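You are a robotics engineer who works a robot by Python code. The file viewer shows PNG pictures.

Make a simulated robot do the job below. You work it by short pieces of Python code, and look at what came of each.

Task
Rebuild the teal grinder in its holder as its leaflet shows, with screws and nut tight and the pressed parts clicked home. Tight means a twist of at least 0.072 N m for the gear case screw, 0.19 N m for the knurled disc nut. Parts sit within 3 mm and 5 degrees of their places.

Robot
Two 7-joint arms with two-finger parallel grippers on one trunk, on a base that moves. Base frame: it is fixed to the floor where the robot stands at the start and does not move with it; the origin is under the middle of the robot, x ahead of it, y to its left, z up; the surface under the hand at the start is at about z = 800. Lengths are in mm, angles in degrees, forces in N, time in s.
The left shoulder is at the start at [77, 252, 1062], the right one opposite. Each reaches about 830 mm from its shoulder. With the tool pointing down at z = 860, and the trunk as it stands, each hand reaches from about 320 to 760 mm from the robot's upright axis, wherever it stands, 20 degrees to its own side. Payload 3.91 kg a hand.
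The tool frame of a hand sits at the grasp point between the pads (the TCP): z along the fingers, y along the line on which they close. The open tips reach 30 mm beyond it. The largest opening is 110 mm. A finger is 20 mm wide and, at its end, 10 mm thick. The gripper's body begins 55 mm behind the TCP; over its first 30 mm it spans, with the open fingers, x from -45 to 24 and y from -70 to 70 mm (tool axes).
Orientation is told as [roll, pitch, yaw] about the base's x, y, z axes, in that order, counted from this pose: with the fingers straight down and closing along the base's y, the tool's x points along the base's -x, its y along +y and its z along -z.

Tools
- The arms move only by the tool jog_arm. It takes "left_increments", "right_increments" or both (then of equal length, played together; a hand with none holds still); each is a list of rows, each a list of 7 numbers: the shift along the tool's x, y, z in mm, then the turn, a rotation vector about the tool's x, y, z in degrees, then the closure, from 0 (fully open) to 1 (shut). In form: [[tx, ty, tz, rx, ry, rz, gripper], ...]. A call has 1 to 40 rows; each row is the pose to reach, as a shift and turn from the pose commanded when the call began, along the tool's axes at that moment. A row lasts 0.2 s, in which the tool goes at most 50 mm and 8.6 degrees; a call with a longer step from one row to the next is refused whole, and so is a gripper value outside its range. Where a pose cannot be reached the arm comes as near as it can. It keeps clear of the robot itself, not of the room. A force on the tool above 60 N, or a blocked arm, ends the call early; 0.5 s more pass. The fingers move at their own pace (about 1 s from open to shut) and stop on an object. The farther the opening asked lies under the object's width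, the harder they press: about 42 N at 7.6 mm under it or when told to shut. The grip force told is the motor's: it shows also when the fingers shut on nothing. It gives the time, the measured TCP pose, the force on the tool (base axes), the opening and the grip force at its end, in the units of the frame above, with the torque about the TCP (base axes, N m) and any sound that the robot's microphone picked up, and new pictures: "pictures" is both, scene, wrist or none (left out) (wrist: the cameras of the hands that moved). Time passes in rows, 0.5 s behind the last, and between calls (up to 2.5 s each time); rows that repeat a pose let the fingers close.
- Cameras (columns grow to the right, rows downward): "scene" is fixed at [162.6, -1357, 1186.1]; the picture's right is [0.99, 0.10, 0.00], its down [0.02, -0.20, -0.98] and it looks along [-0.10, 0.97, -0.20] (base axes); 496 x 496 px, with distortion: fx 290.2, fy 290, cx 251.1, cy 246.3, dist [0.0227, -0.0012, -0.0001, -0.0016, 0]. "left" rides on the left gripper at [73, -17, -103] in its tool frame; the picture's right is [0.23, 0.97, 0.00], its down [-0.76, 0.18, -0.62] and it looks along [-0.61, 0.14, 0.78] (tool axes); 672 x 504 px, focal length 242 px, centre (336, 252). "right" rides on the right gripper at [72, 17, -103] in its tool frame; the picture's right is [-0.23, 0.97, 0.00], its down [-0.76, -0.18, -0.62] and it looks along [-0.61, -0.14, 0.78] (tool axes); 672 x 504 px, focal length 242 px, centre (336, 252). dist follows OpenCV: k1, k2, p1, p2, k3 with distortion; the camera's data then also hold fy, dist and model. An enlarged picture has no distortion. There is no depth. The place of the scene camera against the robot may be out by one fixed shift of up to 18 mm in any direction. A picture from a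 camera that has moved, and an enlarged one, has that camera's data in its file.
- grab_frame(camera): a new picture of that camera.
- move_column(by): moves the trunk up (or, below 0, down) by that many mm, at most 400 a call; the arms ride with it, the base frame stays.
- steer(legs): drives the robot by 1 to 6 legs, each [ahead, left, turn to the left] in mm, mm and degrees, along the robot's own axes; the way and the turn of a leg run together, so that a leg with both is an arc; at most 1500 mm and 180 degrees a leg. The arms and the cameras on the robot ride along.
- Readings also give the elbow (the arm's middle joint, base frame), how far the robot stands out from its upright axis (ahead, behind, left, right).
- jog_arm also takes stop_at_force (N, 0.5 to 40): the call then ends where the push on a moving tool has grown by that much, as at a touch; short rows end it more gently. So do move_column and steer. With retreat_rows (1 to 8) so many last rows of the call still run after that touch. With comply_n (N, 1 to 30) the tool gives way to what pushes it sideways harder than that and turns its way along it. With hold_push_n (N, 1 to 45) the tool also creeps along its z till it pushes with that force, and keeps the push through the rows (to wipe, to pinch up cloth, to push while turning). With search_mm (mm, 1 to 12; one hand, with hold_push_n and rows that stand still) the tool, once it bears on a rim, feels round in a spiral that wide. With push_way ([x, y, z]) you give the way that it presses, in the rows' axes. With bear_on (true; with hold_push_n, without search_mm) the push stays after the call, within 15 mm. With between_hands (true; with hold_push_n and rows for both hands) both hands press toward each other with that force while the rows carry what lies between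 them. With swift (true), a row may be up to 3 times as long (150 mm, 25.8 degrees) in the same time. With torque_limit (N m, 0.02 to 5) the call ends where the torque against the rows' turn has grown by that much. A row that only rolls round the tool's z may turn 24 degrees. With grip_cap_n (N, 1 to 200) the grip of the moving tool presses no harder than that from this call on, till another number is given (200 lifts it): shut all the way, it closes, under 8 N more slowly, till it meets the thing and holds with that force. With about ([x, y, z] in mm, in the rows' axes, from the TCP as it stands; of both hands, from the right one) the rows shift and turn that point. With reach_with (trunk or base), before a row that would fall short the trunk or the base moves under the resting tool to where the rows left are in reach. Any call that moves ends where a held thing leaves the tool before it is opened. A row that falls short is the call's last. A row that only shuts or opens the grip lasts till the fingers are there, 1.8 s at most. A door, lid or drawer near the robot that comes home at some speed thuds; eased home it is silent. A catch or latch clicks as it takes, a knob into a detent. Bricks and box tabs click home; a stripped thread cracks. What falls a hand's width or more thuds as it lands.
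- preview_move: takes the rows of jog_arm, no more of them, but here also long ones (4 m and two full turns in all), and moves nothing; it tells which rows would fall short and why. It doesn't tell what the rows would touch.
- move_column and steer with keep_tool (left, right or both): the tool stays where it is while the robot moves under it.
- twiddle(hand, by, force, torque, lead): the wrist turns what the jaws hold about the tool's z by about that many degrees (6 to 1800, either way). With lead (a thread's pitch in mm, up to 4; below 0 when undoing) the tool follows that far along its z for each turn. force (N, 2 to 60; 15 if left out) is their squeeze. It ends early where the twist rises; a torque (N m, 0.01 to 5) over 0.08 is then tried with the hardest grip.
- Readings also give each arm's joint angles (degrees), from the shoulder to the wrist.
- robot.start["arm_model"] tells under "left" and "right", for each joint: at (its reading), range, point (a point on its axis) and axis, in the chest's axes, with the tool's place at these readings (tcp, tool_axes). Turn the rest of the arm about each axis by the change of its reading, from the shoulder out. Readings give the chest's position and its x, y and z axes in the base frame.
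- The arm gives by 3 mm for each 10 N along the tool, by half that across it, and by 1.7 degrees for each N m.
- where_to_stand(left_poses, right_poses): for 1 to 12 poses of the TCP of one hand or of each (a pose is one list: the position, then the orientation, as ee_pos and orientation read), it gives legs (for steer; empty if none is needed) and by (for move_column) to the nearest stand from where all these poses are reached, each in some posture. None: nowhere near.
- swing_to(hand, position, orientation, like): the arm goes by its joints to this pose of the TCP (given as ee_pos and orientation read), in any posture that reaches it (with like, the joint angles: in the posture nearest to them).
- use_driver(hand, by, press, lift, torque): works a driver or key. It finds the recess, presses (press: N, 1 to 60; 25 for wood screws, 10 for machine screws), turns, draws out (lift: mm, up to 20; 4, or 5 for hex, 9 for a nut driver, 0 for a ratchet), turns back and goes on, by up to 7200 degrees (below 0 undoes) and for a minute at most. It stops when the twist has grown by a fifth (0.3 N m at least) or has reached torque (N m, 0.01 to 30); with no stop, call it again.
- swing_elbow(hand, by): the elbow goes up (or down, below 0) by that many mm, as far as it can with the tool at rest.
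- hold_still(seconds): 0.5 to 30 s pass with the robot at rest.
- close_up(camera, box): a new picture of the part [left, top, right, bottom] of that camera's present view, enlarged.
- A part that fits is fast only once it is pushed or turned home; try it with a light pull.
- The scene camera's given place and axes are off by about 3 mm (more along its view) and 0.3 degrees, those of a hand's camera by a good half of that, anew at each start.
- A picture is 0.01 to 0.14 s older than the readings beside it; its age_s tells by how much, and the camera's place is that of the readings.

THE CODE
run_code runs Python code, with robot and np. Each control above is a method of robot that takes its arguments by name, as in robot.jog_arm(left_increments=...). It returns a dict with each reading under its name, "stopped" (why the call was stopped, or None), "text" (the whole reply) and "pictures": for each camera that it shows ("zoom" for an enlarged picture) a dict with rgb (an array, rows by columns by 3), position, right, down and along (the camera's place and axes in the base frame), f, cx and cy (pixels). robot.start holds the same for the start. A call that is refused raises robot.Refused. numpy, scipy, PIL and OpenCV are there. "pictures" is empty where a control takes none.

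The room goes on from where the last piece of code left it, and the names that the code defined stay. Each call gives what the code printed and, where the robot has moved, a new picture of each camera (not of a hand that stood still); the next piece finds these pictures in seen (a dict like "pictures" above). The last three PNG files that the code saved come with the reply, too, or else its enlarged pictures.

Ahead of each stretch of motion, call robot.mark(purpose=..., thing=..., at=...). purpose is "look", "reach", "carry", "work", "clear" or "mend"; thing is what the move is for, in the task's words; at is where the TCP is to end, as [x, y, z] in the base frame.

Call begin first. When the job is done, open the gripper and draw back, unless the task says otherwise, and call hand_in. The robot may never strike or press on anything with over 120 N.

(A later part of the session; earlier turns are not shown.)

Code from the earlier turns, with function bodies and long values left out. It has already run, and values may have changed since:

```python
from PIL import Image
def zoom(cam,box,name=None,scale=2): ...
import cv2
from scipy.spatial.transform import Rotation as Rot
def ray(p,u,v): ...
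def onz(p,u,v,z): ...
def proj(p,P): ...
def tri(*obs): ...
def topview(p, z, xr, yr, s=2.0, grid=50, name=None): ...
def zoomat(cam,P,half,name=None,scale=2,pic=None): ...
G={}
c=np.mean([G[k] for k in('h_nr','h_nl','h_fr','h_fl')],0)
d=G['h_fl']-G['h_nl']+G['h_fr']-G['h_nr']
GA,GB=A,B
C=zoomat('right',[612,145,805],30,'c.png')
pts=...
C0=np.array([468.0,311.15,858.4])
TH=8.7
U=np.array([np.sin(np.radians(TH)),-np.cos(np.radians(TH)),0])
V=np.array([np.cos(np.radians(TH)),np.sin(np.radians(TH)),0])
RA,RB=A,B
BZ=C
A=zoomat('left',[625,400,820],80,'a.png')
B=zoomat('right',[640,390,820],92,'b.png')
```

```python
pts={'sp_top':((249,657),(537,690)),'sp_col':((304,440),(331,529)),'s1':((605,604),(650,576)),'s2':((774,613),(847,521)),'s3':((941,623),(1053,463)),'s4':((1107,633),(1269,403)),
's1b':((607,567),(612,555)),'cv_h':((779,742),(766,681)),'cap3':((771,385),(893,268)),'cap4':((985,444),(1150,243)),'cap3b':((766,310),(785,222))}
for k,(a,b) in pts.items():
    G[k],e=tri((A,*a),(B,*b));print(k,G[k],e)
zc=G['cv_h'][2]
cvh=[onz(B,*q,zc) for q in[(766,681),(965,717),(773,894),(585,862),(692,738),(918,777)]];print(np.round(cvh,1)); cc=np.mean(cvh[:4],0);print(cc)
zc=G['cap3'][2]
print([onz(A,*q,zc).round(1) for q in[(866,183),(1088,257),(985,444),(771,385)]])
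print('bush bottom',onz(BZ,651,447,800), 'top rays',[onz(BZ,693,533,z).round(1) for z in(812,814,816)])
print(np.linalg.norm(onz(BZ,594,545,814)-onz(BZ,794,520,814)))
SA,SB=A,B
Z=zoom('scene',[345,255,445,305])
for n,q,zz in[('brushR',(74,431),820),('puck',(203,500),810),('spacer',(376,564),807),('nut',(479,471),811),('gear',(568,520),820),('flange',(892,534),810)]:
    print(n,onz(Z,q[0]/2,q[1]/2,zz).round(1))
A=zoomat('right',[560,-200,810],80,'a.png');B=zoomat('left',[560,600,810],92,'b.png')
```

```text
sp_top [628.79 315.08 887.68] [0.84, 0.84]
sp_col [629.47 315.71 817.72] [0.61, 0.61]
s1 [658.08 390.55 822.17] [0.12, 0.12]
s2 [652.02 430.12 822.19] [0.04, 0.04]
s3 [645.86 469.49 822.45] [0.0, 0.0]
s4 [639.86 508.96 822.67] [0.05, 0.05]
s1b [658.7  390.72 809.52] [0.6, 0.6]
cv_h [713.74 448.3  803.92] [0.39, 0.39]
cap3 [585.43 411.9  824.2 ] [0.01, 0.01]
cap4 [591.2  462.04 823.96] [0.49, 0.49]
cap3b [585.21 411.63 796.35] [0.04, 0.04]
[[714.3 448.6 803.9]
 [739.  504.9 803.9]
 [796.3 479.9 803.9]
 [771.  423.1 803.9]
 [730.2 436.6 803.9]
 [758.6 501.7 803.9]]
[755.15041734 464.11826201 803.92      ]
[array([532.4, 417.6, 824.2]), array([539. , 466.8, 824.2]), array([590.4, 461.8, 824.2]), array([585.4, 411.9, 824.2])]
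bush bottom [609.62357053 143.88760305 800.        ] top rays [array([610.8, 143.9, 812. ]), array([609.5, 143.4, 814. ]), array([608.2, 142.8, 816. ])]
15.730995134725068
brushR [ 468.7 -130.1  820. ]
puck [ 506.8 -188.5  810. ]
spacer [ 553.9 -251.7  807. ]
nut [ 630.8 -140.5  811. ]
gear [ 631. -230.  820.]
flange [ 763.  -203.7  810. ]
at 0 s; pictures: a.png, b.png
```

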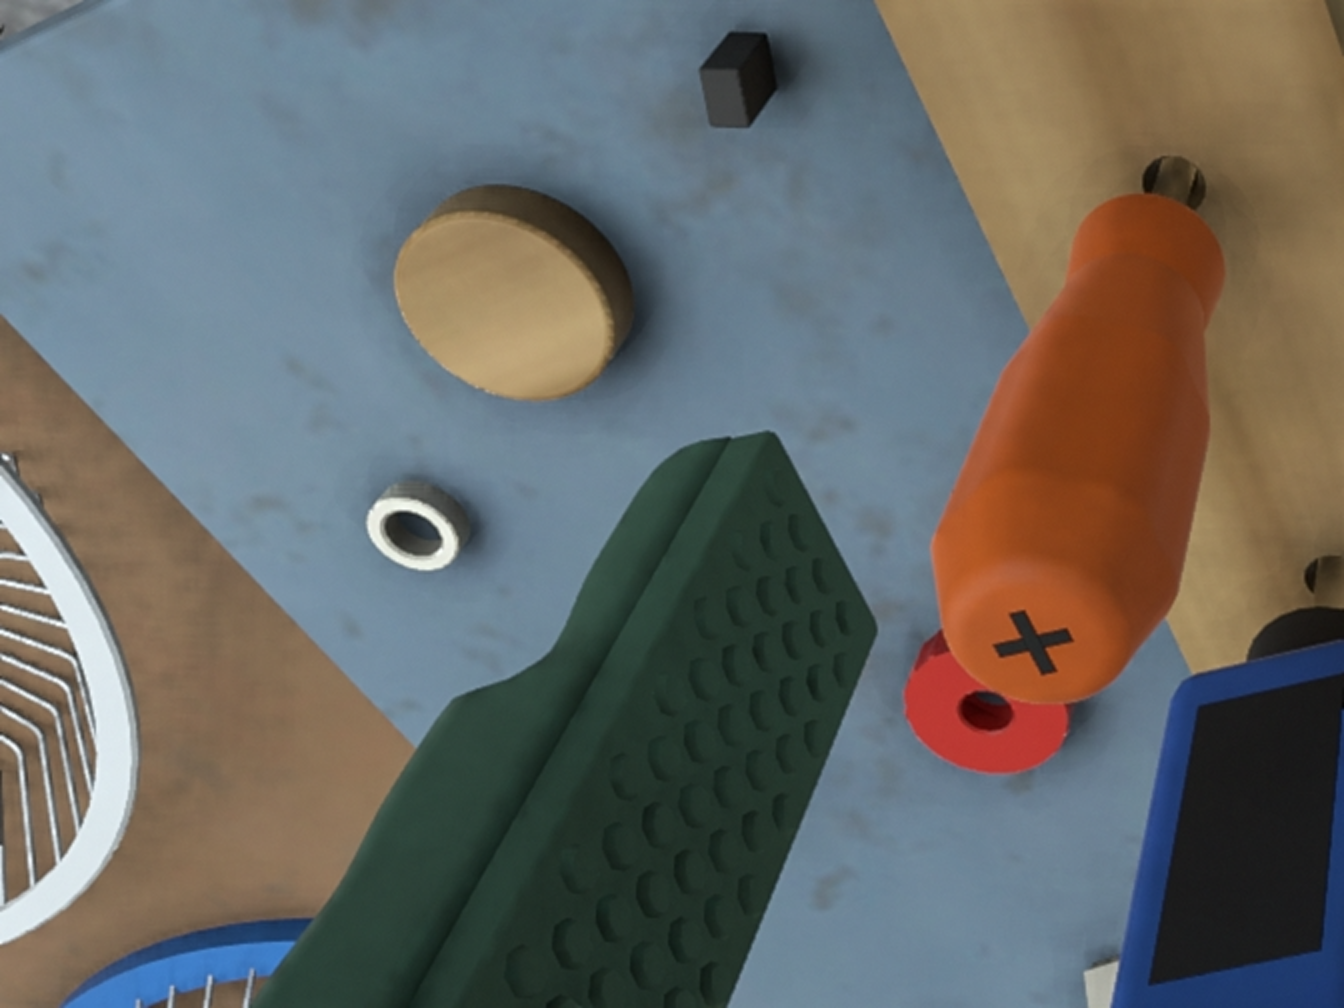

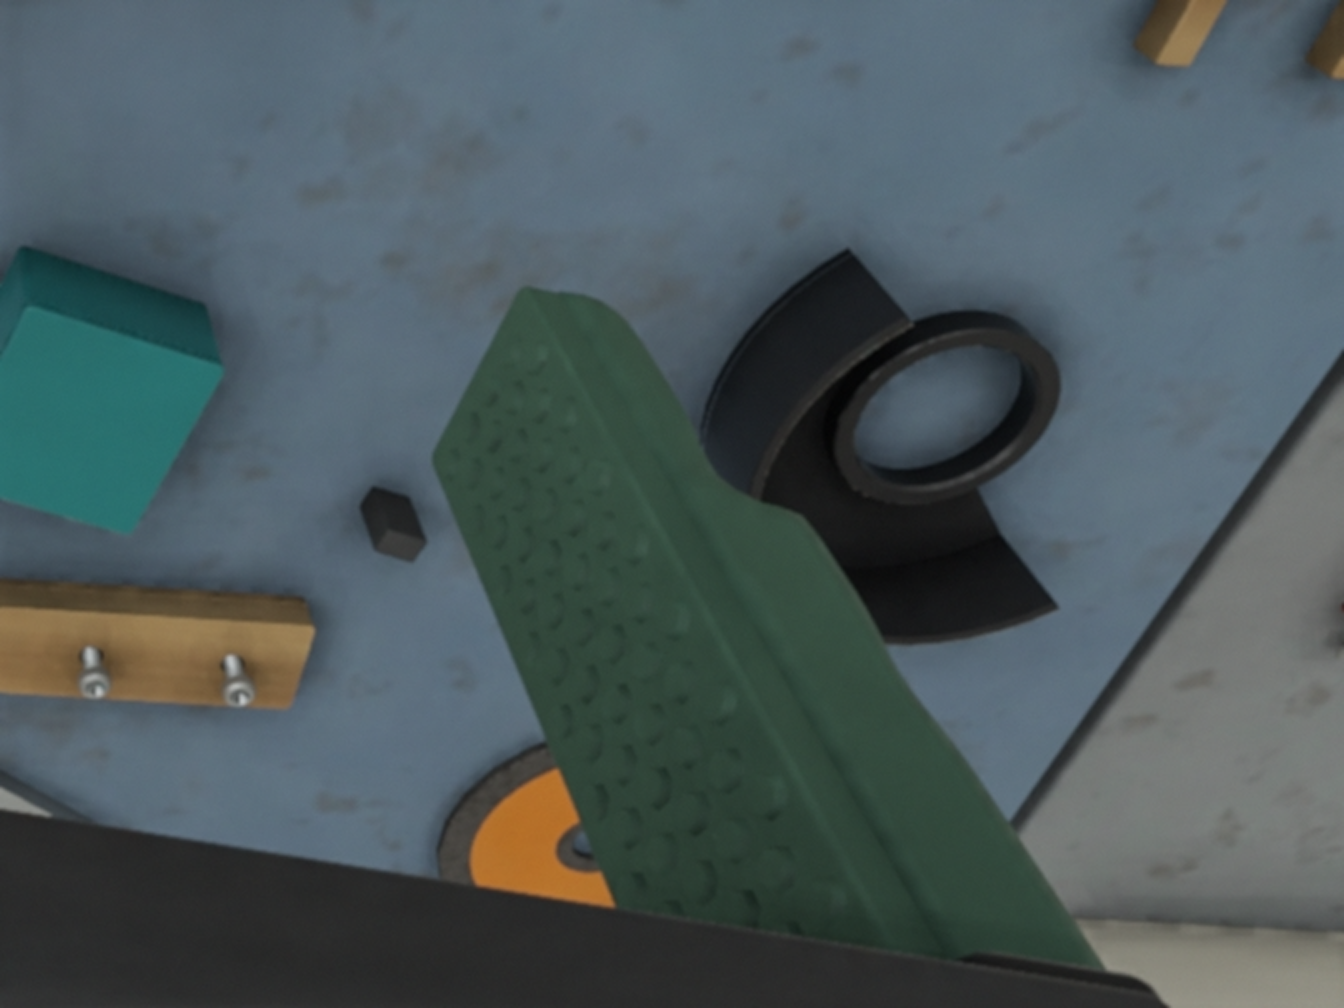

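```python
LP=[[610,143,828,0,0,0],[468,311,858,0,0,99],[629,315,890,0,0,0],[407,465,828,0,0,0],[755,464,828,0,0,0],[520,655,828,0,0,0],[695,650,828,0,0,0],[402,575,828,0,0,0],[585,532,830,0,0,0],[561,440,830,0,0,0],[468,311,1000,0,0,9],[500,90,870,0,0,9]]
RP=[[630,-235,830,0,0,0],[553,-260,828,0,0,0],[763,-210,828,0,0,0],[630,-150,828,0,0,0],[470,-138,830,0,0,0],[468,311,870,0,0,9],[468,311,1000,0,0,9],[595,-45,970,0,0,9],[640,509,990,0,0,9],[595,-45,1080,0,0,9]]
def wts(l=None,r=None):
    kw={}
    if l:kw['left_poses']=l
    if r:kw['right_poses']=r
    print(robot.where_to_stand(**kw)['text'])
wts(LP,None);wts(None,RP);wts(None,RP[:8]);wts(LP,RP);wts(LP,RP[:8])
```

```text
legs: [[150.0, 150.0, 0.0]]
by: 100.0
legs: [[225.0, 300.0, 0.0], [0.0, 0.0, 15.0]]
by: 100.0
legs: [[225.0, 225.0, 0.0]]
by: 100.0
legs: None
by: None
legs: [[150.0, 150.0, 0.0]]
by: 100.0
at 0 s; pictures: scene
```

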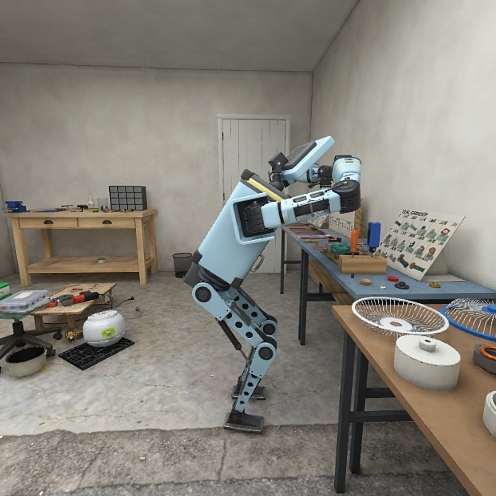

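```python
from scipy.optimize import least_squares
AM=robot.start['arm_model']
R0=np.diag([-1.,1,-1])
def ori2R(o): return Rot.from_euler('xyz',o,degrees=True).as_matrix()@R0
def R2ori(R): return Rot.from_matrix(R@R0).as_euler('xyz',degrees=True)
def fk(h,q,chest,full=False):
    m=AM[h];R=np.eye(3);t=np.zeros(3);P=[];AX=[]
    for i in range(7):
        a=np.array(m['axis'][i]);a/=np.linalg.norm(a);p=np.array(m['point'][i])
        P.append(R@p+t);AX.append(R@a)
        th=np.radians(q[i]-m['at'][i]);K=np.array([[0,-a[2],a[1]],[a[2],0,-a[0]],[-a[1],a[0],0]])
        Ri=np.eye(3)+np.sin(th)*K+(1-np.cos(th))*K@K
        t=R@(p-Ri@p)+t;R=R@Ri
    cp,cR=chest
    pos=cp+cR@(R@np.array(m['tcp'])+t);Rt=cR@R@np.array(m['tool_axes']).T
    if full: return pos,Rt,[cp+cR@p for p in P],[cR@a for a in AX]
    return pos,Rt
def chest_of(r): return np.array(r['chest position']),np.array(r['chest axes']).T
CH0=chest_of(robot.start)
for h in('left','right'):
    p,R=fk(h,robot.start[h+'_joint angles'],CH0);print(p.round(1),R2ori(R).round(1))
def ik(h,pos,R,chest,q0,iters=60):
    rg=np.array(AM[h]['range']);q=np.array(q0,float);mid=rg.mean(1);hw=(rg[:,1]-rg[:,0])/2
    for it in range(iters):
        p,Rt,P,AX=fk(h,q,chest,True)
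        e=np.r_[(np.array(pos)-p)/300,Rot.from_matrix(R@Rt.T).as_rotvec()]
        J=np.array([np.r_[np.cross(a,p-pp)/300,a] for a,pp in zip(AX,P)]).T
        Jp=J.T@np.linalg.inv(J@J.T+1e-3*np.eye(6))
        g=-((q-mid)/hw)**5*0.3
        dq=Jp@e+(np.eye(7)-Jp@J)@g*(it<iters-10)
        dq*=min(1,0.3/max(np.abs(dq).max(),1e-9))
        q=np.clip(q+np.degrees(dq),rg[:,0],rg[:,1])
    p,Rt,P,AX=fk(h,q,chest,True)
    err=np.linalg.norm(p-pos)+3*np.degrees(np.linalg.norm(Rot.from_matrix(R@Rt.T).as_rotvec()))
    return q,err,np.min(np.minimum(q-rg[:,0],rg[:,1]-q)),P[3]
def chest_at(dx,dy,hd=0,dz=0,ch=CH0):
    Rz=Rot.from_euler('z',hd,degrees=True).as_matrix()
    return Rz@ch[0]+[dx,dy,dz],Rz@ch[1]
for st in[(0,0,0,0),(100,200,0,0),(120,200,8,0),(100,200,0,80)]:
    ch=chest_at(*st);print(st)
    for h,PP in(('left',LP+[[595,-45,970,0,0,9],[640,509,990,0,0,9]]),('right',RP)):
        out=[]
        for P in PP:
            q,e,m,el=ik(h,P[:3],ori2R(P[3:]),ch,robot.start[h+'_joint angles'])
            out.append((round(e),round(m)))
        print(' ',h,out)
```

```text
[ 406.7  352.3 1071. ] [-0.  0.  0.]
[ 431.2   22.1 1091.9] [-0.   0.1  0. ]
(0, 0, 0, 0)
  left [(111, 0), (0, 20), (0, 4), (0, 20), (244, 3), (71, 0), (215, 3), (1, 0), (19, 0), (0, 12), (0, 21), (71, 0), (338, 0), (19, 0)]
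  right [(0, 27), (0, 28), (51, 0), (0, 28), (0, 29), (236, 0), (379, 0), (0, 19), (573, 6), (0, 10)]
(100, 200, 0, 0)
  left [(301, 0), (9, 0), (56, 0), (41, 0), (49, 0), (0, 21), (0, 6), (0, 1), (0, 21), (0, 13), (0, 0), (332, 0), (539, 0), (0, 14)]
  right [(0, 27), (0, 28), (0, 26), (0, 27), (0, 11), (0, 18), (0, 19), (0, 17), (271, 0), (0, 8)]
(120, 200, 8, 0)
  left [(385, 0), (71, 0), (150, 0), (11, 0), (162, 0), (0, 22), (0, 5), (0, 3), (0, 12), (0, 4), (59, 0), (406, 0), (604, 0), (0, 5)]
  right [(0, 29), (0, 29), (0, 27), (0, 27), (0, 1), (0, 27), (0, 22), (0, 14), (179, 0), (0, 3)]
(100, 200, 0, 80)
  left [(323, 0), (19, 0), (66, 0), (0, 1), (79, 0), (0, 24), (0, 4), (0, 6), (0, 17), (0, 9), (3, 0), (352, 0), (552, 0), (0, 15)]
  right [(0, 35), (0, 38), (0, 32), (0, 34), (0, 15), (0, 18), (0, 19), (0, 23), (286, 0), (0, 15)]
at 0 s; pictures: none, as the robot has not moved
```

```python
rng=np.random.default_rng(0)
def ikall(h,pos,R,ch,n=30):
    rg=np.array(AM[h]['range']);S=[]
    for i in range(n):
        q,e,m,el=ik(h,pos,R,ch,rng.uniform(rg[:,0],rg[:,1]),80)
        if e<1.5 and not any(np.abs(q-s[0]).max()<25 for s in S): S.append((q,m,el))
    return sorted(S,key=lambda s:-s[1])
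ch=chest_at(100,170,0,60)
for h,P in(('left',[468,311,870,0,0,0]),('left',[468,311,870,0,0,-81]),('left',[610,143,830,0,0,0]),('left',[755,464,830,0,0,0]),('right',[468,311,870,0,0,9]),('right',[630,-235,830,0,0,0])):
    print(h,P)
    for q,m,el in ikall(h,P[:3],ori2R(P[3:]),ch): print('   ',q.round(),round(m),el.round())
```

```text
left [468, 311, 870, 0, 0, 0]
    [115.  41. -95. 132.  79. -86.  91.] 12 [ 446.  618. 1085.]
    [ 118.   41.  -98.  132. -100.   84.  -88.] 12 [ 448.  617. 1097.]
    [-43. 145.  61. 132.  86. -67.  94.] 2 [ 457.  594. 1183.]
    [-42. 145.  60. 132. -94.  66. -86.] 2 [ 457.  593. 1186.]
left [468, 311, 870, 0, 0, -81]
    [116.  41. -96. 132.  80. -86.  10.] 12 [ 446.  618. 1089.]
    [-43. 145.  61. 131.  86. -67.  13.] 2 [ 457.  594. 1183.]
    [ -41.  146.   59.  132.  -93.   65. -167.] 1 [ 458.  590. 1191.]
left [610, 143, 830, 0, 0, 0]
    [111.   6. -92.  81.  79. -85.  75.] 29 [ 504.  431. 1054.]
    [ 116.    6.  -99.   81.  -95.   79. -104.] 29 [ 508.  428. 1079.]
left [755, 464, 830, 0, 0, 0]
    [108.  32. -82.  58.  79. -85.  26.] 30 [ 468.  572. 1055.]
    [ 114.   32.  -93.   58.  -92.   80. -153.] 19 [ 472.  573. 1076.]
    [ 96.  27. -53.  58.  57. -97.  21.] 18 [ 460.  553. 1001.]
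    [ 95. -18.  51.  58. -52. -99. -28.] 5 [473. 341. 992.]
right [468, 311, 870, 0, 0, 9]
    [117. -10. -96.  91.  84. -85.  92.] 13 [ 498.    5. 1087.]
    [120. -10. -99.  91. -92.  82. -88.] 13 [ 498.    7. 1105.]
right [630, -235, 830, 0, 0, 0]
    [103.  62. -81.  92.  81. -82.  30.] 33 [ 352. -360. 1067.]
    [ 109.   62.  -89.   92.  -97.   79. -150.] 22 [ 354. -361. 1080.]
    [ -37.  126.   41.   92.  -77.   58. -151.] 21 [ 384. -337. 1176.]
    [-37. 127.  41.  92. 103. -58.  29.] 20 [ 384. -337. 1177.]
    [124. -23. 110.  92.  89.  71. 112.] 0 [ 494.   23. 1120.]
at 0 s; pictures: none, as the robot has not moved
```

```python
ZS=zoom('scene',[325,222,385,282]);
obs=[(G['sp_top'],(630,279)),(G['pin_n'],(55,336)),(G['pin_f'],(259,335)),(G['s4'],(553,378)),(G['sp_col'],(615,479))]
for P,q in obs: print(proj(ZS,P)*2,q)
def f(x):
    p=dict(ZS);p['position']=ZS['position']+x
    return np.r_[np.concatenate([proj(p,P)*2-q for P,q in obs]),x*0.05]
s=least_squares(f,np.zeros(3));print(s.x.round(1),s.fun.round(1));DS=s.x
ZS['position']=ZS['position']+DS
R1=zoomat('right',[540,-55,930],100,'a.png')
print(tri((ZS,501/2,119/2),(A,1034,643)), tri((ZS,454/2,577/2),(A,1174,183)))
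```

```text
[642.51842533 292.7123137 ] (630, 279)
[ 69.3379798  354.05465216] (55, 336)
[273.30116872 352.92961817] (259, 335)
[520.42230596 368.53781136] (553, 378)
[628.00195397 491.89031882] (615, 479)
[ 8.7 28.3 -9.4] [ 11.2   1.    2.9   6.4   6.4   6.3 -35.7 -19.6  11.4   3.8   0.4   1.4
  -0.5]
(array([489.87, -50.65, 994.73]), [1.63, 1.63]) (array([486.7 , -48.12, 870.8 ]), [1.01, 1.01])
at 0 s; pictures: a.png
```

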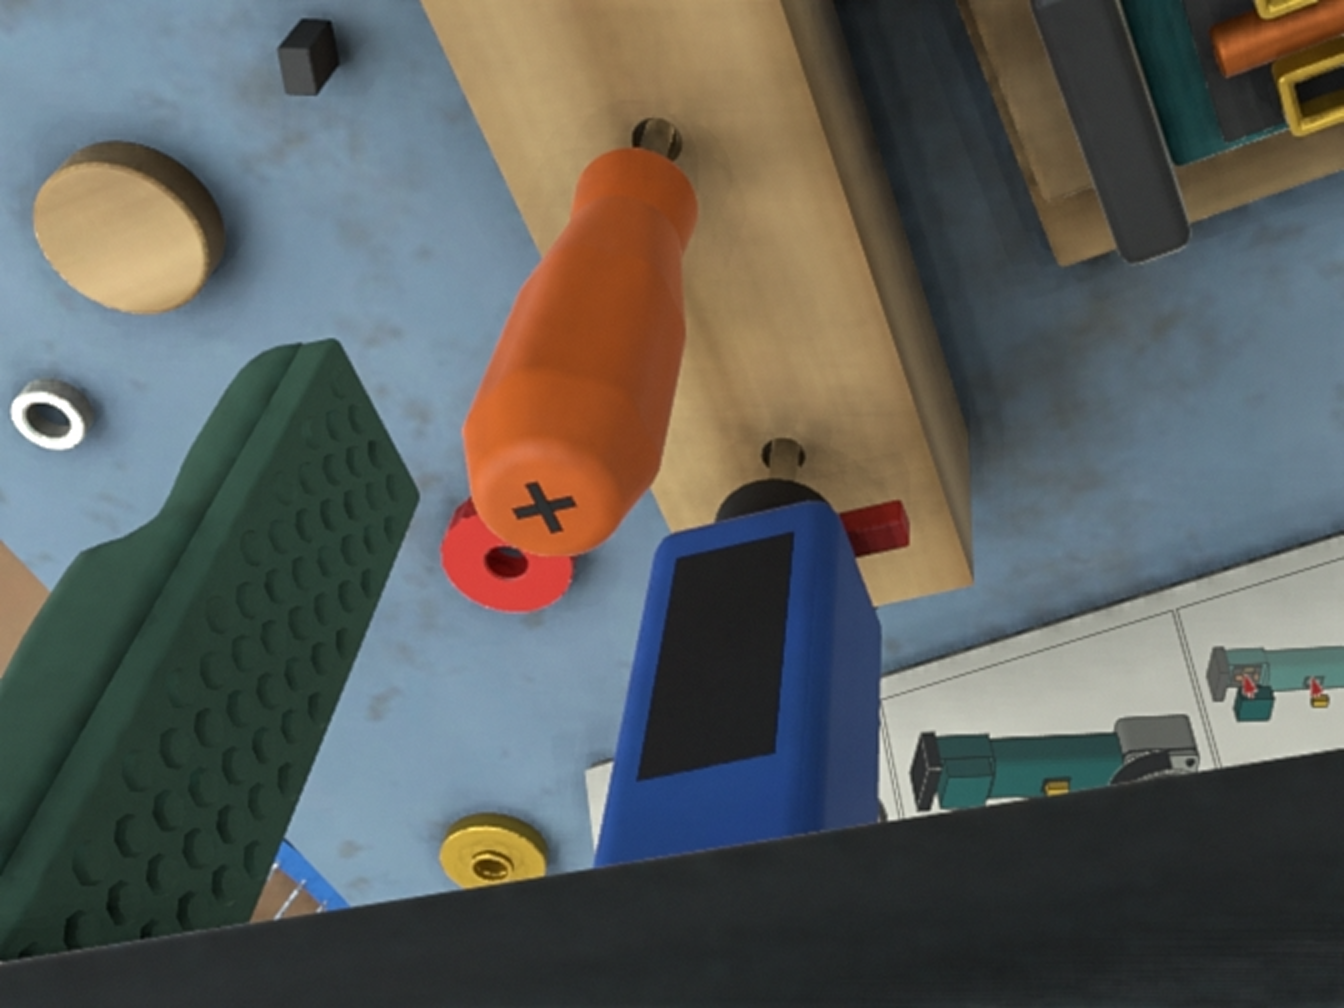

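```python
ZS['position']=ZS['position']-DS
obs[3]=(G['s3'],(553,378))
s=least_squares(f,np.zeros(3));print(s.x.round(1),s.fun.round(1));DS=s.x
ZS['position']=ZS['position']+DS
print(tri((ZS,501/2,119/2),(R1,545,508)), tri((ZS,454/2,577/2),(R1,657,140)))
eh,e=tri((ZS,773/2,584/2),(R1,783,455));print(eh,e)
def atxy(p,u,v,xy):
    o,d=ray(p,u,v);t=((np.array(xy)-o[:2])@d[:2])/(d[:2]@d[:2]);return (o+t*d).round(1)
for q in[(820,7),(790,412),(778,505),(806,456)]: print(q,atxy(ZS,q[0]/2,q[1]/2,eh[:2]))
Z['position']=Z['position']+DS
for n,q,qq in[('brushR',(74,431),(724,97)),('puck',(203,500),(506,305)),('spacer',(376,564),(413,533)),('nut',(479,471),(986,711))]:
    print(n,tri((Z,q[0]/2,q[1]/2),(A,*qq)))
print('flange',tri((Z,892/2,534/2),(R1,492,866)))
for zz in(814,816,818):print('gear',onz(Z,568/2,520/2,zz))
```

```text
[ 6.3  6.9 -6.6] [ 0.3 -1.9 -0.4  2.7  0.5  2.6 -1.4 -1.8  0.9 -1.7  0.3  0.3 -0.3]
(array([491.75, -51.43, 993.97]), [0.52, 0.52]) (array([488.63, -48.98, 868.4 ]), [0.16, 0.16])
[573.25 -45.5  868.03] [0.62, 0.62]
(820, 7) [ 572.   -45.1 1023.7]
(790, 412) [573.2 -45.5 915. ]
(778, 505) [572.3 -45.2 889.5]
(806, 456) [577.9 -47.  903.4]
brushR (array([ 471.56, -140.43,  818.82]), [0.8, 0.8])
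puck (array([ 505.22, -208.71,  812.2 ]), [0.1, 0.1])
spacer (array([ 554.24, -263.03,  806.93]), [0.51, 0.51])
nut (array([ 630.1 , -153.05,  810.78]), [0.6, 0.6])
flange (array([ 761.53, -212.4 ,  808.86]), [0.47, 0.47])
gear [ 636.60263191 -224.83760591  814.        ]
gear [ 634.04387843 -230.9944716   816.        ]
gear [ 631.48512494 -237.15133729  818.        ]
at 0 s; pictures: none, as the robot has not moved
```

```python
ST=dict(robot.start);GR={'left':0.0,'right':0.0};LOG=[]
def upd(r,show=True,hands=('left','right')):
    for k,v in r.items():
        if k not in('pictures',): ST[k]=v
    LOG.append(r.get('text'))
    if show:
        s='t=%s stopped=%s'%(r.get('time'),r.get('stopped'))
        for h in hands:
            if h+'_ee_pos' in r: s+='\n %s %s %s F=%s T=%s w=%s gf=%s q=%s'%(h,r[h+'_ee_pos'],r[h+'_orientation'],r[h+'_contact_force'],r[h+'_torque'],r[h+'_gripper_width'],r[h+'_gripper_force'],np.round(r[h+'_joint angles']).astype(int).tolist())
        known=('stopped','text','pictures','time','trunk travel left (down, up)','robot x, y, heading','stands out','chest position','chest axes')
        sfx=('_ee_pos','_orientation','_contact_force','_torque','_gripper_width','_gripper_force','_joint angles','_elbow')
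        for k,v in r.items():
            if k not in known and not any(k==h+x for h in('left','right') for x in sfx): s+='\n  %s: %s'%(k,v)
        print(s)
    return r
def pose(h): return np.array(ST[h+'_ee_pos'],float),ori2R(ST[h+'_orientation'])
robot.mark(purpose='reach',thing='bush',at=[551,212,1092])
r=upd(robot.move_column(by=90,keep_tool='both'));print(r['text'])
```

```text
t=2.0 stopped=None
 left [407.6, 351.7, 1072.0] [0.0, 0.0, 0.2] F=[-0.8, -1.3, 0.3] T=[0.0, -0.02, -0.01] w=110.0 gf=0.0 q=[-2, 119, 35, 119, -66, 82, -138]
 right [431.5, 20.9, 1092.3] [-0.1, 0.0, 0.1] F=[0.2, 0.1, 0.3] T=[-0.01, 0.0, -0.02] w=110.2 gf=0.1 q=[120, 8, -73, 94, 97, -107, 88]
time: 2.0
left_ee_pos: [407.6, 351.7, 1072.0]
left_orientation: [0.0, 0.0, 0.2]
left_contact_force: [-0.8, -1.3, 0.3]
left_torque: [0.0, -0.02, -0.01]
left_gripper_width: 110.0
left_gripper_force: 0.0
left_joint angles: [-1.9, 118.6, 34.8, 118.9, -65.9, 81.6, -137.8]
left_elbow: [160.8, 535.6, 1293.9]
right_ee_pos: [431.5, 20.9, 1092.3]
right_orientation: [-0.1, 0.0, 0.1]
right_contact_force: [0.2, 0.1, 0.3]
right_torque: [-0.01, 0.0, -0.02]
right_gripper_width: 110.2
right_gripper_force: 0.1
right_joint angles: [120.4, 8.0, -73.2, 94.3, 96.6, -107.0, 88.0]
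right_elbow: [392.5, -269.7, 1188.6]
trunk travel left (down, up): [-415.0, 99.0]
robot x, y, heading: [2.3, 1.7, 0.1]
stands out: [484.0, 286.0, 616.0, 332.0]
chest position: [42.4, 0.1, 1158.7]
chest axes: [[0.9029, 0.0, -0.4299], [0.0, 1.0, 0.0], [0.4299, 0.0, 0.9029]]
at 2 s; pictures: scene
```

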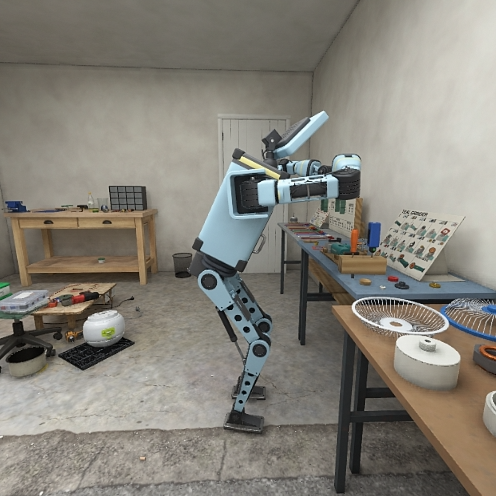

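```python
CH1=chest_of(ST)
LP=[[468,311,880,0,0,9],[629,315,890,0,0,9],[407,465,828,0,0,90],[755,464,828,0,0,66],[520,655,828,0,0,0],[695,650,828,0,0,0],[402,575,828,0,0,30],[585,532,830,0,0,0],[561,440,830,0,0,0],[468,311,1000,0,0,9],[505,92,870,0,0,9]]
RP=[[610,143,828,0,0,-81],[468,311,865,0,0,-81],[630,-235,830,0,0,0],[553,-260,828,0,0,0],[763,-210,828,0,0,0],[630,-150,828,0,0,0],[470,-138,830,0,0,0],[468,311,870,0,0,9],[468,311,1000,0,0,9],[573,-45,990,0,0,-81],[573,-45,1080,0,0,-81],[640,509,1000,0,0,-81],[490,88,870,0,0,9]]
for st in[(120,190,0),(140,190,0),(140,160,0),(140,220,0)]:
    ch=chest_at(*st,ch=CH1);print(st)
    for h,PP,q0 in(('left',LP,[118,41,-98,110,-100,84,-88]),('right',RP,ST['right_joint angles'])):
        out=[]
        for P in PP:
            q,e,m,el=ik(h,P[:3],ori2R(P[3:]),ch,q0)
            out.append((round(e),round(m)))
        print(' ',h,out)
```

```text
(120, 190, 0)
  left [(0, 14), (0, 34), (0, 1), (0, 38), (0, 20), (0, 5), (0, 7), (0, 37), (0, 31), (0, 13), (0, 20)]
  right [(0, 20), (2, 0), (0, 36), (0, 39), (0, 33), (0, 35), (0, 14), (0, 16), (0, 17), (0, 25), (0, 19), (307, 0), (0, 20)]
(140, 190, 0)
  left [(0, 10), (0, 34), (18, 0), (0, 38), (0, 21), (0, 8), (0, 4), (0, 34), (0, 26), (0, 9), (0, 20)]
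  right [(0, 17), (2, 0), (0, 36), (0, 36), (0, 34), (0, 35), (0, 11), (0, 16), (0, 16), (0, 24), (0, 19), (384, 0), (0, 17)]
(140, 160, 0)
  left [(0, 8), (0, 34), (10, 0), (0, 38), (0, 16), (0, 3), (0, 7), (0, 34), (0, 27), (0, 6), (0, 25)]
  right [(0, 16), (2, 0), (0, 36), (0, 33), (0, 34), (0, 35), (0, 9), (0, 11), (0, 11), (0, 21), (0, 21), (443, 0), (0, 20)]
(140, 220, 0)
  left [(0, 13), (0, 34), (20, 0), (0, 38), (0, 27), (0, 13), (0, 1), (0, 32), (0, 27), (0, 12), (0, 15)]
  right [(0, 19), (4, 0), (0, 37), (0, 40), (0, 34), (0, 35), (0, 12), (0, 21), (0, 21), (0, 23), (0, 17), (364, 0), (0, 14)]
at 2 s; pictures: none, as the robot has not moved
```

```python
robot.mark(purpose='reach',thing='bush',at=[546,221,1092])
r=upd(robot.steer(legs=[[115,200,0]]));print(ST['robot x, y, heading'],ST['chest position'])
```

```text
t=4.6 stopped=None
 left [522.4, 549.8, 1071.5] [0.0, 0.0, 0.1] F=[-0.6, 0.4, 0.1] T=[0.01, -0.01, 0.0] w=110.0 gf=0.0 q=[-2, 119, 35, 119, -66, 82, -138]
 right [547.0, 220.4, 1092.4] [-0.1, 0.0, 0.0] F=[0.4, 0.0, 0.5] T=[0.03, 0.02, 0.03] w=110.2 gf=0.0 q=[120, 8, -73, 94, 97, -107, 88]
[116.7, 198.1, 0.0] [158.2, 198.4, 1159.3]
at 5 s; pictures: scene, right, left
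```

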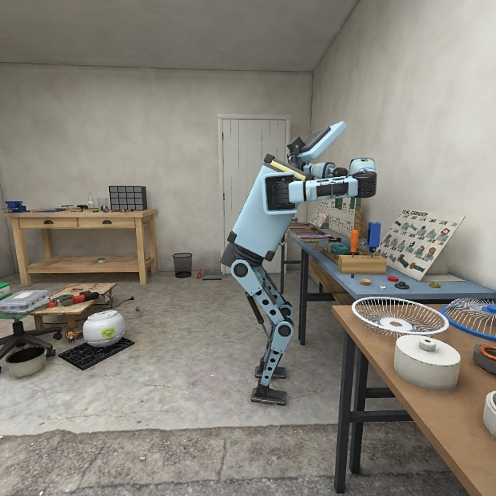

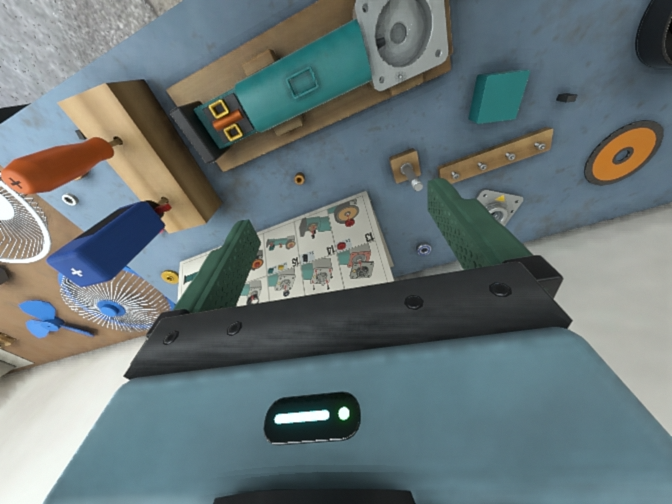

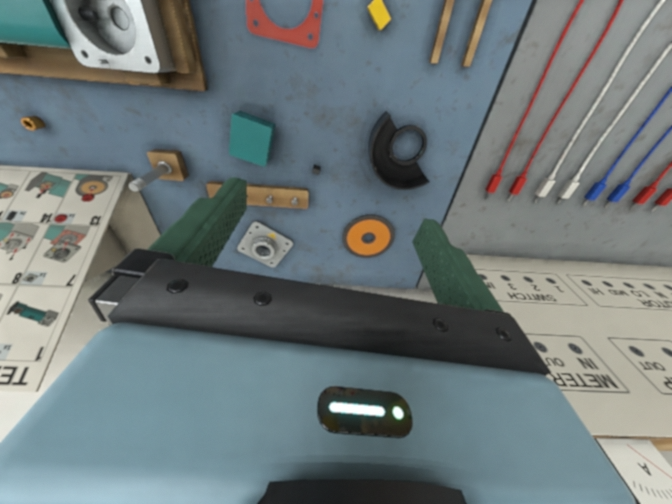

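```python
from scipy.ndimage import map_coordinates, gaussian_filter
VIEWS={}
def tagpic(p,cam):
    p['cam']=cam;p['tcp']=pose(cam);return p
def hires(cam,name=None,rows=(0,1,2),k=4):
    base=robot.grab_frame(camera=cam)['pictures'][cam]
    w,h=672//k,504//k
    im=cv2.resize(base['rgb'],None,fx=k,fy=k,interpolation=cv2.INTER_CUBIC)
    for j in rows:
        for i in range(k):
            z=robot.close_up(camera=cam,box=[i*w,j*h,(i+1)*w,(j+1)*h])['pictures']['zoom']
            im[j*504:(j+1)*504,i*672:(i+1)*672]=z['rgb']
    p=dict(base);p['rgb']=im;p['f']=z['f'];p['cx']=base['cx']*k;p['cy']=base['cy']*k
    tagpic(p,cam)
    if name: VIEWS[name]=p
    return p
def circfit(p,c,r,win=1.5,sign=0,arc=None,n=90,chan=None,dbg=False):
    c=np.array(c,float)
    for it in range(3):
        a=np.radians(np.linspace(0,360,n,endpoint=False) if arc is None else np.linspace(arc[0],arc[1],n))
        d=np.linspace(-win,win,41)
        P=c+np.stack([np.cos(a)[:,None]*(r+d),np.sin(a)[:,None]*(r+d),np.zeros((n,41))],-1)
        uv=proj(p,P)-.5
        ok=(uv[...,0].min(1)>1)&(uv[...,1].min(1)>1)&(uv[...,0].max(1)<p['rgb'].shape[1]-2)&(uv[...,1].max(1)<p['rgb'].shape[0]-2)
        I=np.stack([map_coordinates(p['rgb'][...,k],[uv[...,1],uv[...,0]],order=1,output=float) for k in range(3)],-1)
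        I=gaussian_filter(I,(0.7,1.5,0),mode='nearest');g=np.gradient(I,axis=1)
        if chan is not None: g=g@np.array(chan,float)
        else: g=np.linalg.norm(g,axis=-1) if sign==0 else sign*g.sum(-1)
        j=g[:,2:-2].argmax(1)+2;w=np.clip(g[np.arange(n),j],0,None)*ok;w=np.minimum(w,np.percentile(w,60)+1e-9);w=w/w.max()
        pts=P[np.arange(n),j,:2]
        s=least_squares(lambda x:np.sqrt(w)*(np.linalg.norm(pts-x[:2],axis=1)-x[2]),[c[0],c[1],r],loss='cauchy',f_scale=0.15)
        c[:2]=s.x[:2];r=s.x[2];win=max(win*.6,0.7)
    return c,r,float(np.median(np.abs(s.fun)))
def crop(p,P,half,name=None,out=660,marks=(),circles=()):
    u,v=proj(p,P);s=out/(2*half)
    M=np.float32([[s,0,-(u-half)*s+.5*s-.5],[0,s,-(v-half)*s+.5*s-.5]])
    q=dict(p);q['rgb']=cv2.warpAffine(p['rgb'],M,(out,out),flags=cv2.INTER_CUBIC);q['f']=p['f']*s;q['cx']=(p['cx']-(u-half))*s;q['cy']=(p['cy']-(v-half))*s
    im=q['rgb'].copy()
    for m in marks:
        a=proj(q,m)-.5;cv2.drawMarker(im,(int(round(a[0])),int(round(a[1]))),(255,0,255),cv2.MARKER_CROSS,9,1)
    for c,r in circles:
        a=np.radians(np.arange(0,360,10));uv=proj(q,np.array(c)+np.stack([r*np.cos(a),r*np.sin(a),0*a],-1))-.5
        for x in uv: cv2.circle(im,(int(round(x[0])),int(round(x[1]))),1,(255,0,255),-1)
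    q['im']=im
    if name: Image.fromarray(im).save(name)
    return q
def sheet(ims,name,cols=2):
    ims=[i['im'] if isinstance(i,dict) else i for i in ims]
    while len(ims)%cols: ims.append(np.zeros_like(ims[0]))
    Image.fromarray(np.vstack([np.hstack(ims[i:i+cols]) for i in range(0,len(ims),cols)])).save(name)
for p,cam in((GA,'left'),(GB,'right'),(RA,'left'),(RB,'right'),(SA,'left'),(SB,'right'),(BZ,'right'),(R1,'right'),(A,'right'),(B,'left')):
    p['cam']=cam;p['tcp']=(np.array(robot.start[cam+'_ee_pos']),ori2R(robot.start[cam+'_orientation']))
A0,B0=A,B
L1=hires('left','L1');Rr=hires('right','R1')
ms=[G[k] for k in('h_nr','h_nl','h_fr','h_fl','pin_n','pin_f','seat','sp_top','s1','s2','s3','s4','cv_h')]
sheet([crop(L1,C0,220,marks=ms),crop(Rr,C0,220,marks=ms),crop(L1,[690,420,810],330,marks=ms),crop(Rr,[690,400,810],330,marks=ms)],'a.png')
sheet([crop(L1,[610,143,806],70),crop(Rr,[610,143,806],70),crop(Rr,onz(Rr,424*4,249*4,805),70),crop(Rr,[573,-45,960],300)],'b.png')
```

```text
at 5 s; pictures: a.png, b.png
```

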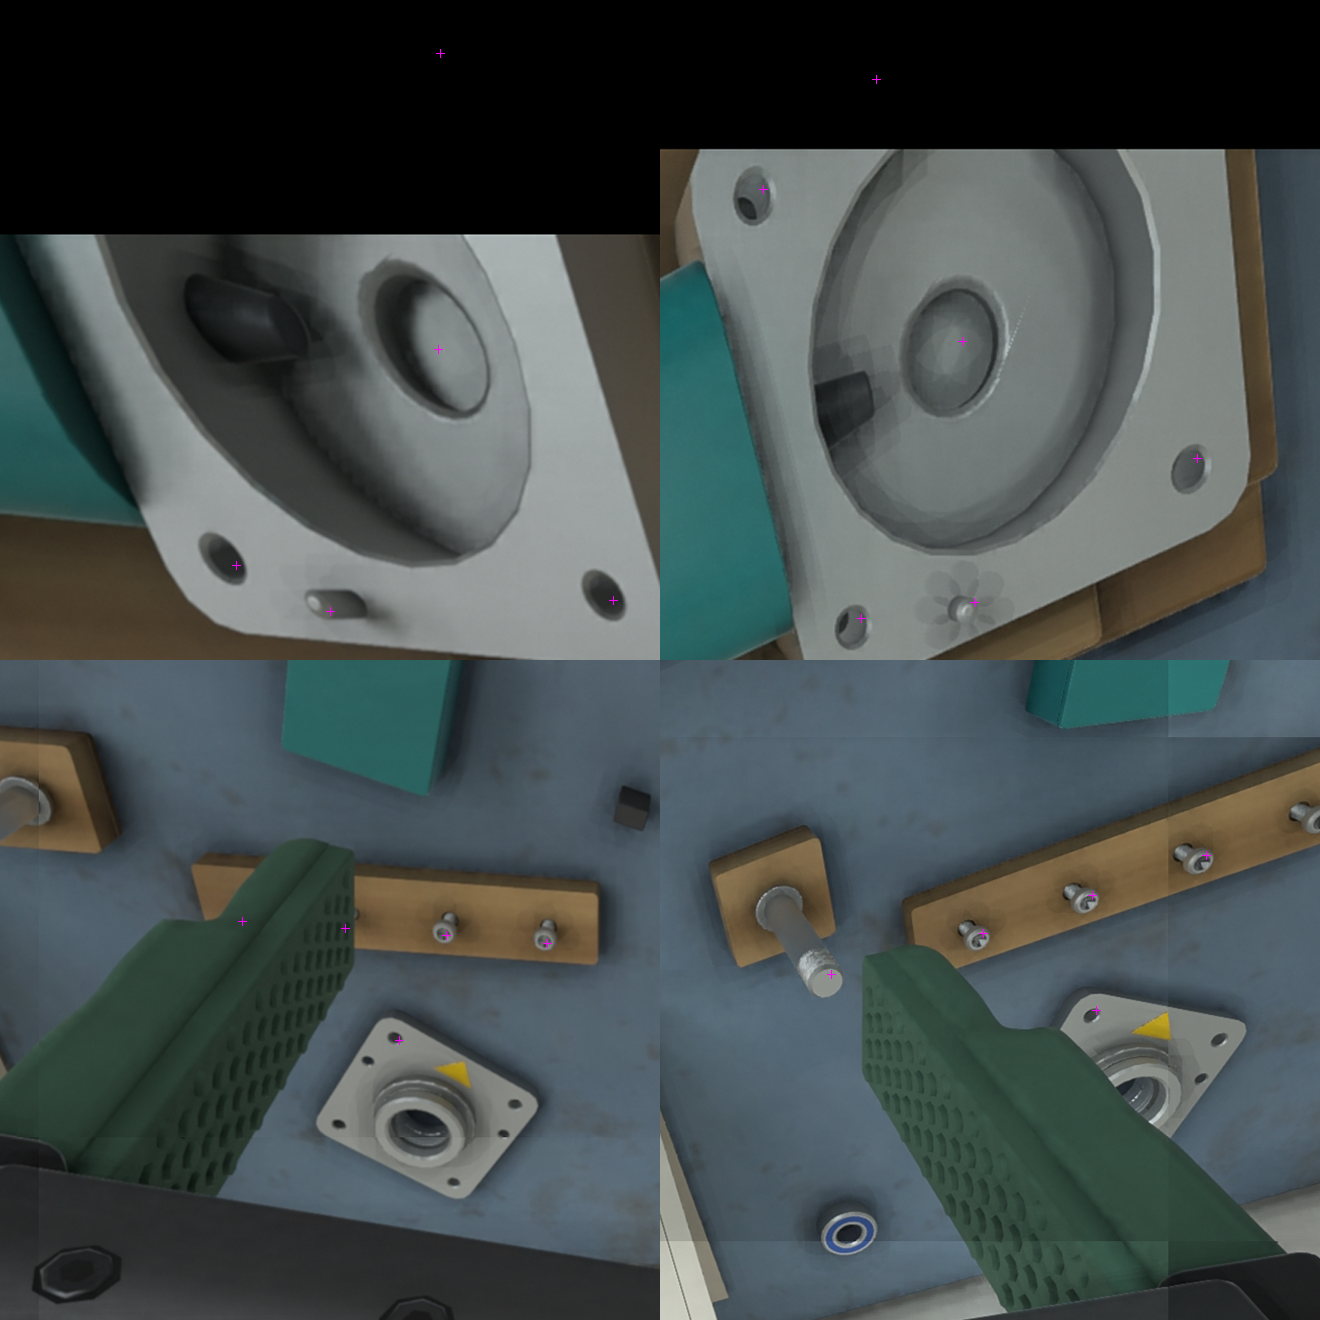

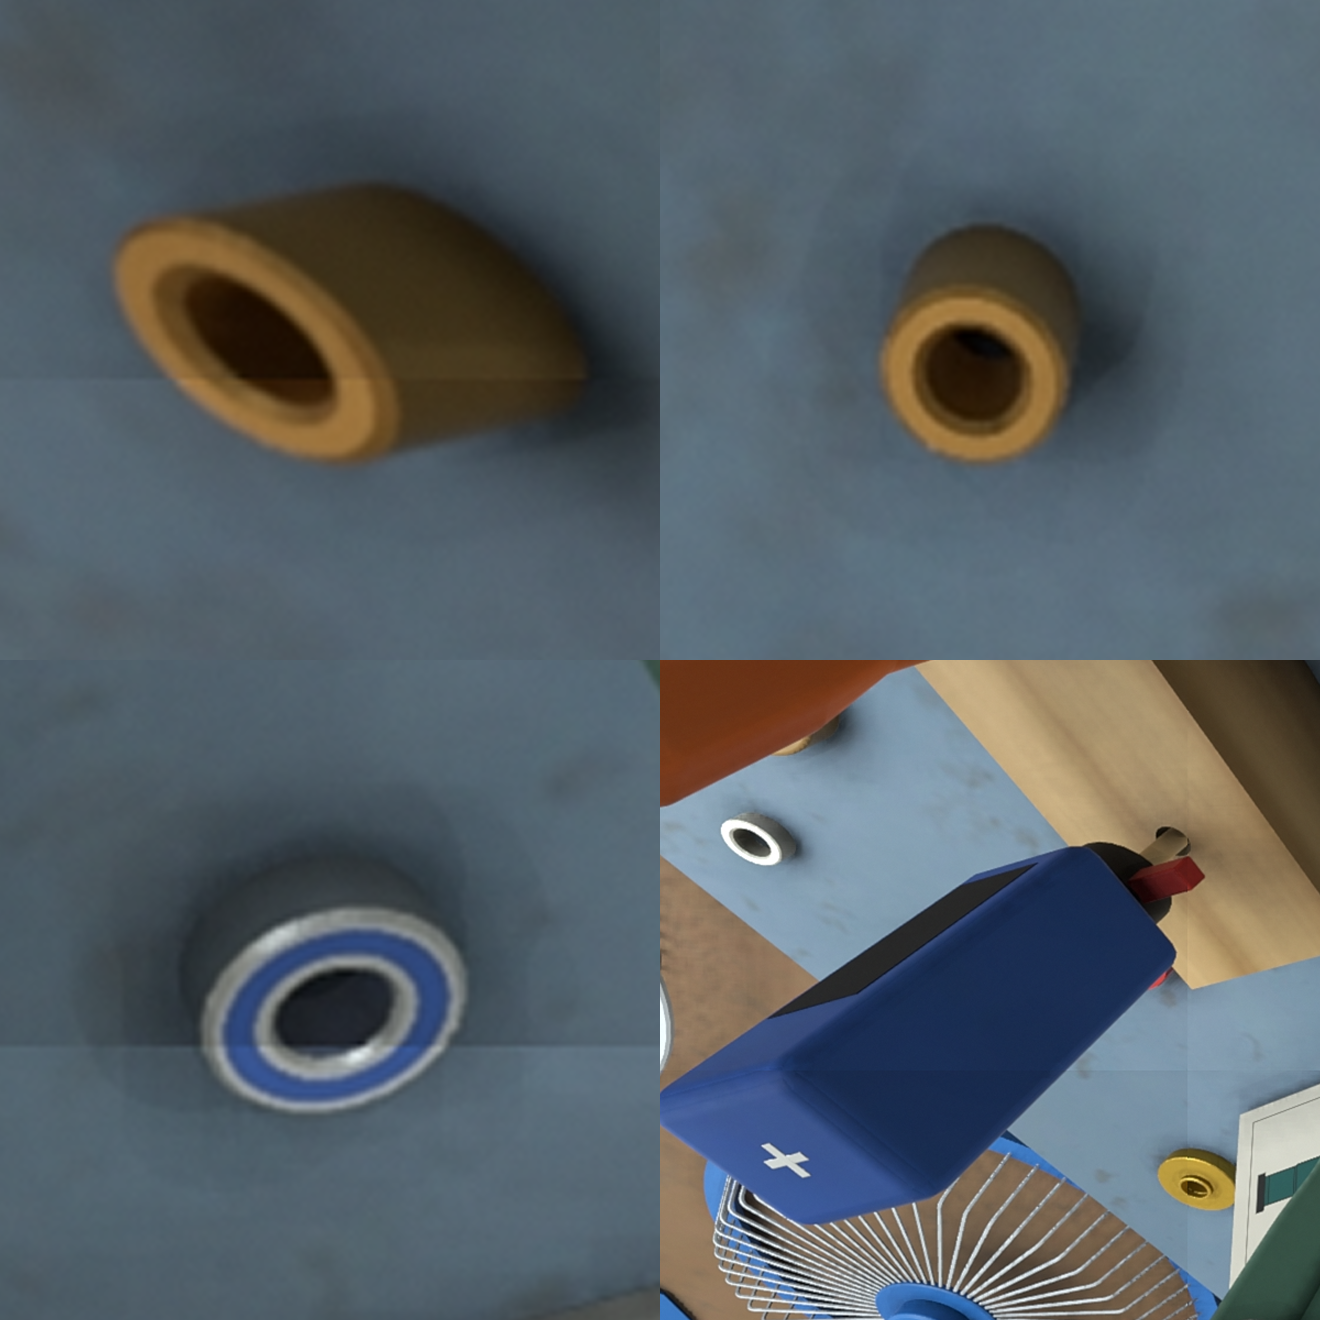

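```python
from scipy.ndimage import uniform_filter1d
def toR(o):
    if np.ndim(o)==0: return ori2R([0,0,o])
    o=np.array(o,float)
    return o if o.shape==(3,3) else ori2R(o)
def cl(w): return float(np.clip(1-w/110,0,1))
def plan(h,wps,v=220,w=41,smooth=0.5,start=None,tail=0):
    """wps: (pos, ori or None, width or None[, speed]); returns rows"""
    p0,Rs=start or pose(h);P=[p0];RR=[Rs];g=[GR[h]];T=[0];RV=[np.zeros(3)]
    for wp in wps:
        p=np.array(wp[0],float);R=RR[-1] if len(wp)<2 or wp[1] is None else toR(wp[1])
        gg=g[-1] if len(wp)<3 or wp[2] is None else cl(wp[2]);vv=wp[3] if len(wp)>3 else v
        ang=np.degrees(np.linalg.norm(Rot.from_matrix(RR[-1].T@R).as_rotvec()))
        T.append(T[-1]+max(np.linalg.norm(p-P[-1])/vv,ang/w,abs(gg-g[-1])*1.0,0.02));P.append(p);RR.append(R);g.append(gg)
    n=int(np.ceil((T[-1]+smooth)/0.2-1e-6));dt=0.01
    T=np.array(T)*(n*0.2-smooth)/T[-1]+smooth/2
    t=np.arange(-1,n*0.2+1+1e-9,dt);k=max(1,int(smooth/dt))|1
    Q=[Rot.from_matrix(Rs.T@R).as_quat() for R in RR]
    from scipy.spatial.transform import Slerp
    qs=Slerp(T,Rot.from_quat(Q))(np.clip(t,T[0],T[-1])).as_quat()
    for i in range(1,len(qs)):
        if qs[i]@qs[i-1]<0: qs[i]*=-1
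    X=np.stack([np.interp(t,T,np.array(P)[:,i]) for i in range(3)]+[np.interp(t,T,g)],1)
    X=uniform_filter1d(X,k,axis=0,mode='nearest');qs=uniform_filter1d(qs,k,axis=0,mode='nearest')
    rows=[]
    for i in range(1,n+1):
        j=int(round((i*0.2+1)/dt))+(2 if i==n else 0)
        rows.append([*(Rs.T@(X[j,:3]-p0)),*np.degrees(Rot.from_quat(qs[j]).as_rotvec()),float(np.clip(X[j,3],0,1))])
    rows+=[rows[-1]]*tail
    return [[round(float(x),4) for x in r] for r in rows]
def jog(left=None,right=None,show=True,**kw):
    a={}
    n=max(len(x) for x in(left,right) if x)
    for h,rows in(('left',left),('right',right)):
        if rows:
            rows=rows+[rows[-1]]*(n-len(rows));a[h+'_increments']=rows
    r=robot.jog_arm(**a,**kw)
    for h,rows in(('left',left),('right',right)):
        if rows: GR[h]=rows[-1][6]
    return upd(r,show,[h for h,x in(('left',left),('right',right)) if x])
def go(h,wps,v=220,smooth=0.5,tail=0,w=41,**kw): return jog(**{h:plan(h,wps,v,w,smooth,tail=tail)},**kw)
def prev(h,wps,**kw): print(robot.preview_move(**{h+'_increments':plan(h,wps,**kw)})['text'])
wp=[([600,160,960],80,50),([610,144,885],98.7,34)]
prev('right',wp)
```

```text
every row is in reach
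at 5 s; pictures: scene
```

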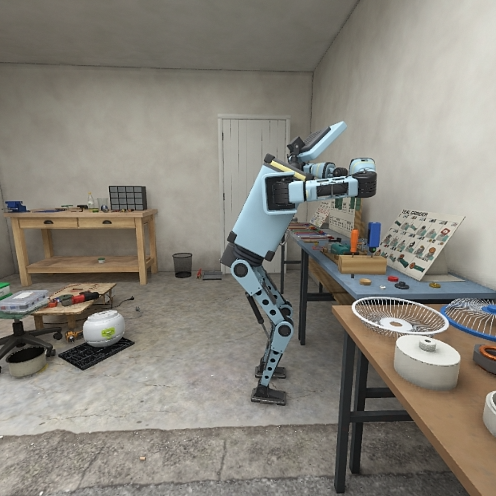

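```python
def segd(a,b,c,d):
    t=np.linspace(0,1,40)[:,None];P=a+(b-a)*t;Q=np.array(c)+(np.array(d)-c)*t
    return np.linalg.norm(P[:,None]-Q[None],axis=-1).min()
def armclear(h,q,ch=None):
    p,R,P,AX=fk(h,q,ch or chest_of(ST),True)
    return [round(min(segd(P[i],P[j],np.array([x,y,870.]),[x,y,z]) for i,j in((1,3),(3,5),(5,6)))) for x,y,z in((573,-45,1024),(490,-50,994))],P[3].round(),P[5].round()
for P in([610,144,828,0,0,99],[468,311,860,0,0,99],[490,88,875,0,0,99]):
    q,e,m,el=ik('right',P[:3],ori2R(P[3:]),chest_of(ST),ST['right_joint angles']);print(q.round(),round(e),round(m),armclear('right',q))
for P in([610,144,885,0,0,99],[610,144,828,0,0,99],[468,311,860,0,0,99],[810,312,828,0,0,0],[810,312,828,0,0,90]):
    q,e,m,el=ik('left',P[:3],ori2R(P[3:]),chest_of(ST),[118,41,-98,110,-100,84,-88]);print(q.round(),round(e),round(m),armclear('left',q))
print(onz(Rr,424*4,249*4,806))
```

```text
[101.  19. -94.  90.  77. -82. -27.] 0 33 ([48, 70], array([ 490., -136., 1070.]), array([ 610.,  144., 1018.]))
[106.  -5. -99.  95.  80. -83.   2.] 0 18 ([112, 112], array([ 499.,    7., 1091.]), array([ 468.,  311., 1050.]))
[108.  34. -98. 124.  78. -83.  -8.] 0 20 ([110, 90], array([ 464., -217., 1106.]), array([ 490.,   88., 1065.]))
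[112.   2. -99.  78. -91.  80.  -5.] 0 25 ([193, 230], array([ 509.,  431., 1127.]), array([ 610.,  144., 1075.]))
[105.   1. -99.  74. -98.  78.  -6.] 0 24 ([193, 228], array([ 503.,  426., 1086.]), array([ 610.,  144., 1018.]))
[ 107.   35. -102.  127. -105.   81.   14.] 0 17 ([371, 362], array([ 464.,  615., 1104.]), array([ 468.,  311., 1050.]))
[ 103.   -9.  -91.    7.  -92.   78. -164.] 20 5 ([395, 420], array([ 494.,  370., 1083.]), array([ 791.,  316., 1019.]))
[103.  -9. -90.   7. -93.  78. -74.] 19 5 ([395, 420], array([ 494.,  370., 1083.]), array([ 791.,  316., 1019.]))
[811.07288749 341.45968499 806.        ]
at 5 s; pictures: none, as the robot has not moved
```

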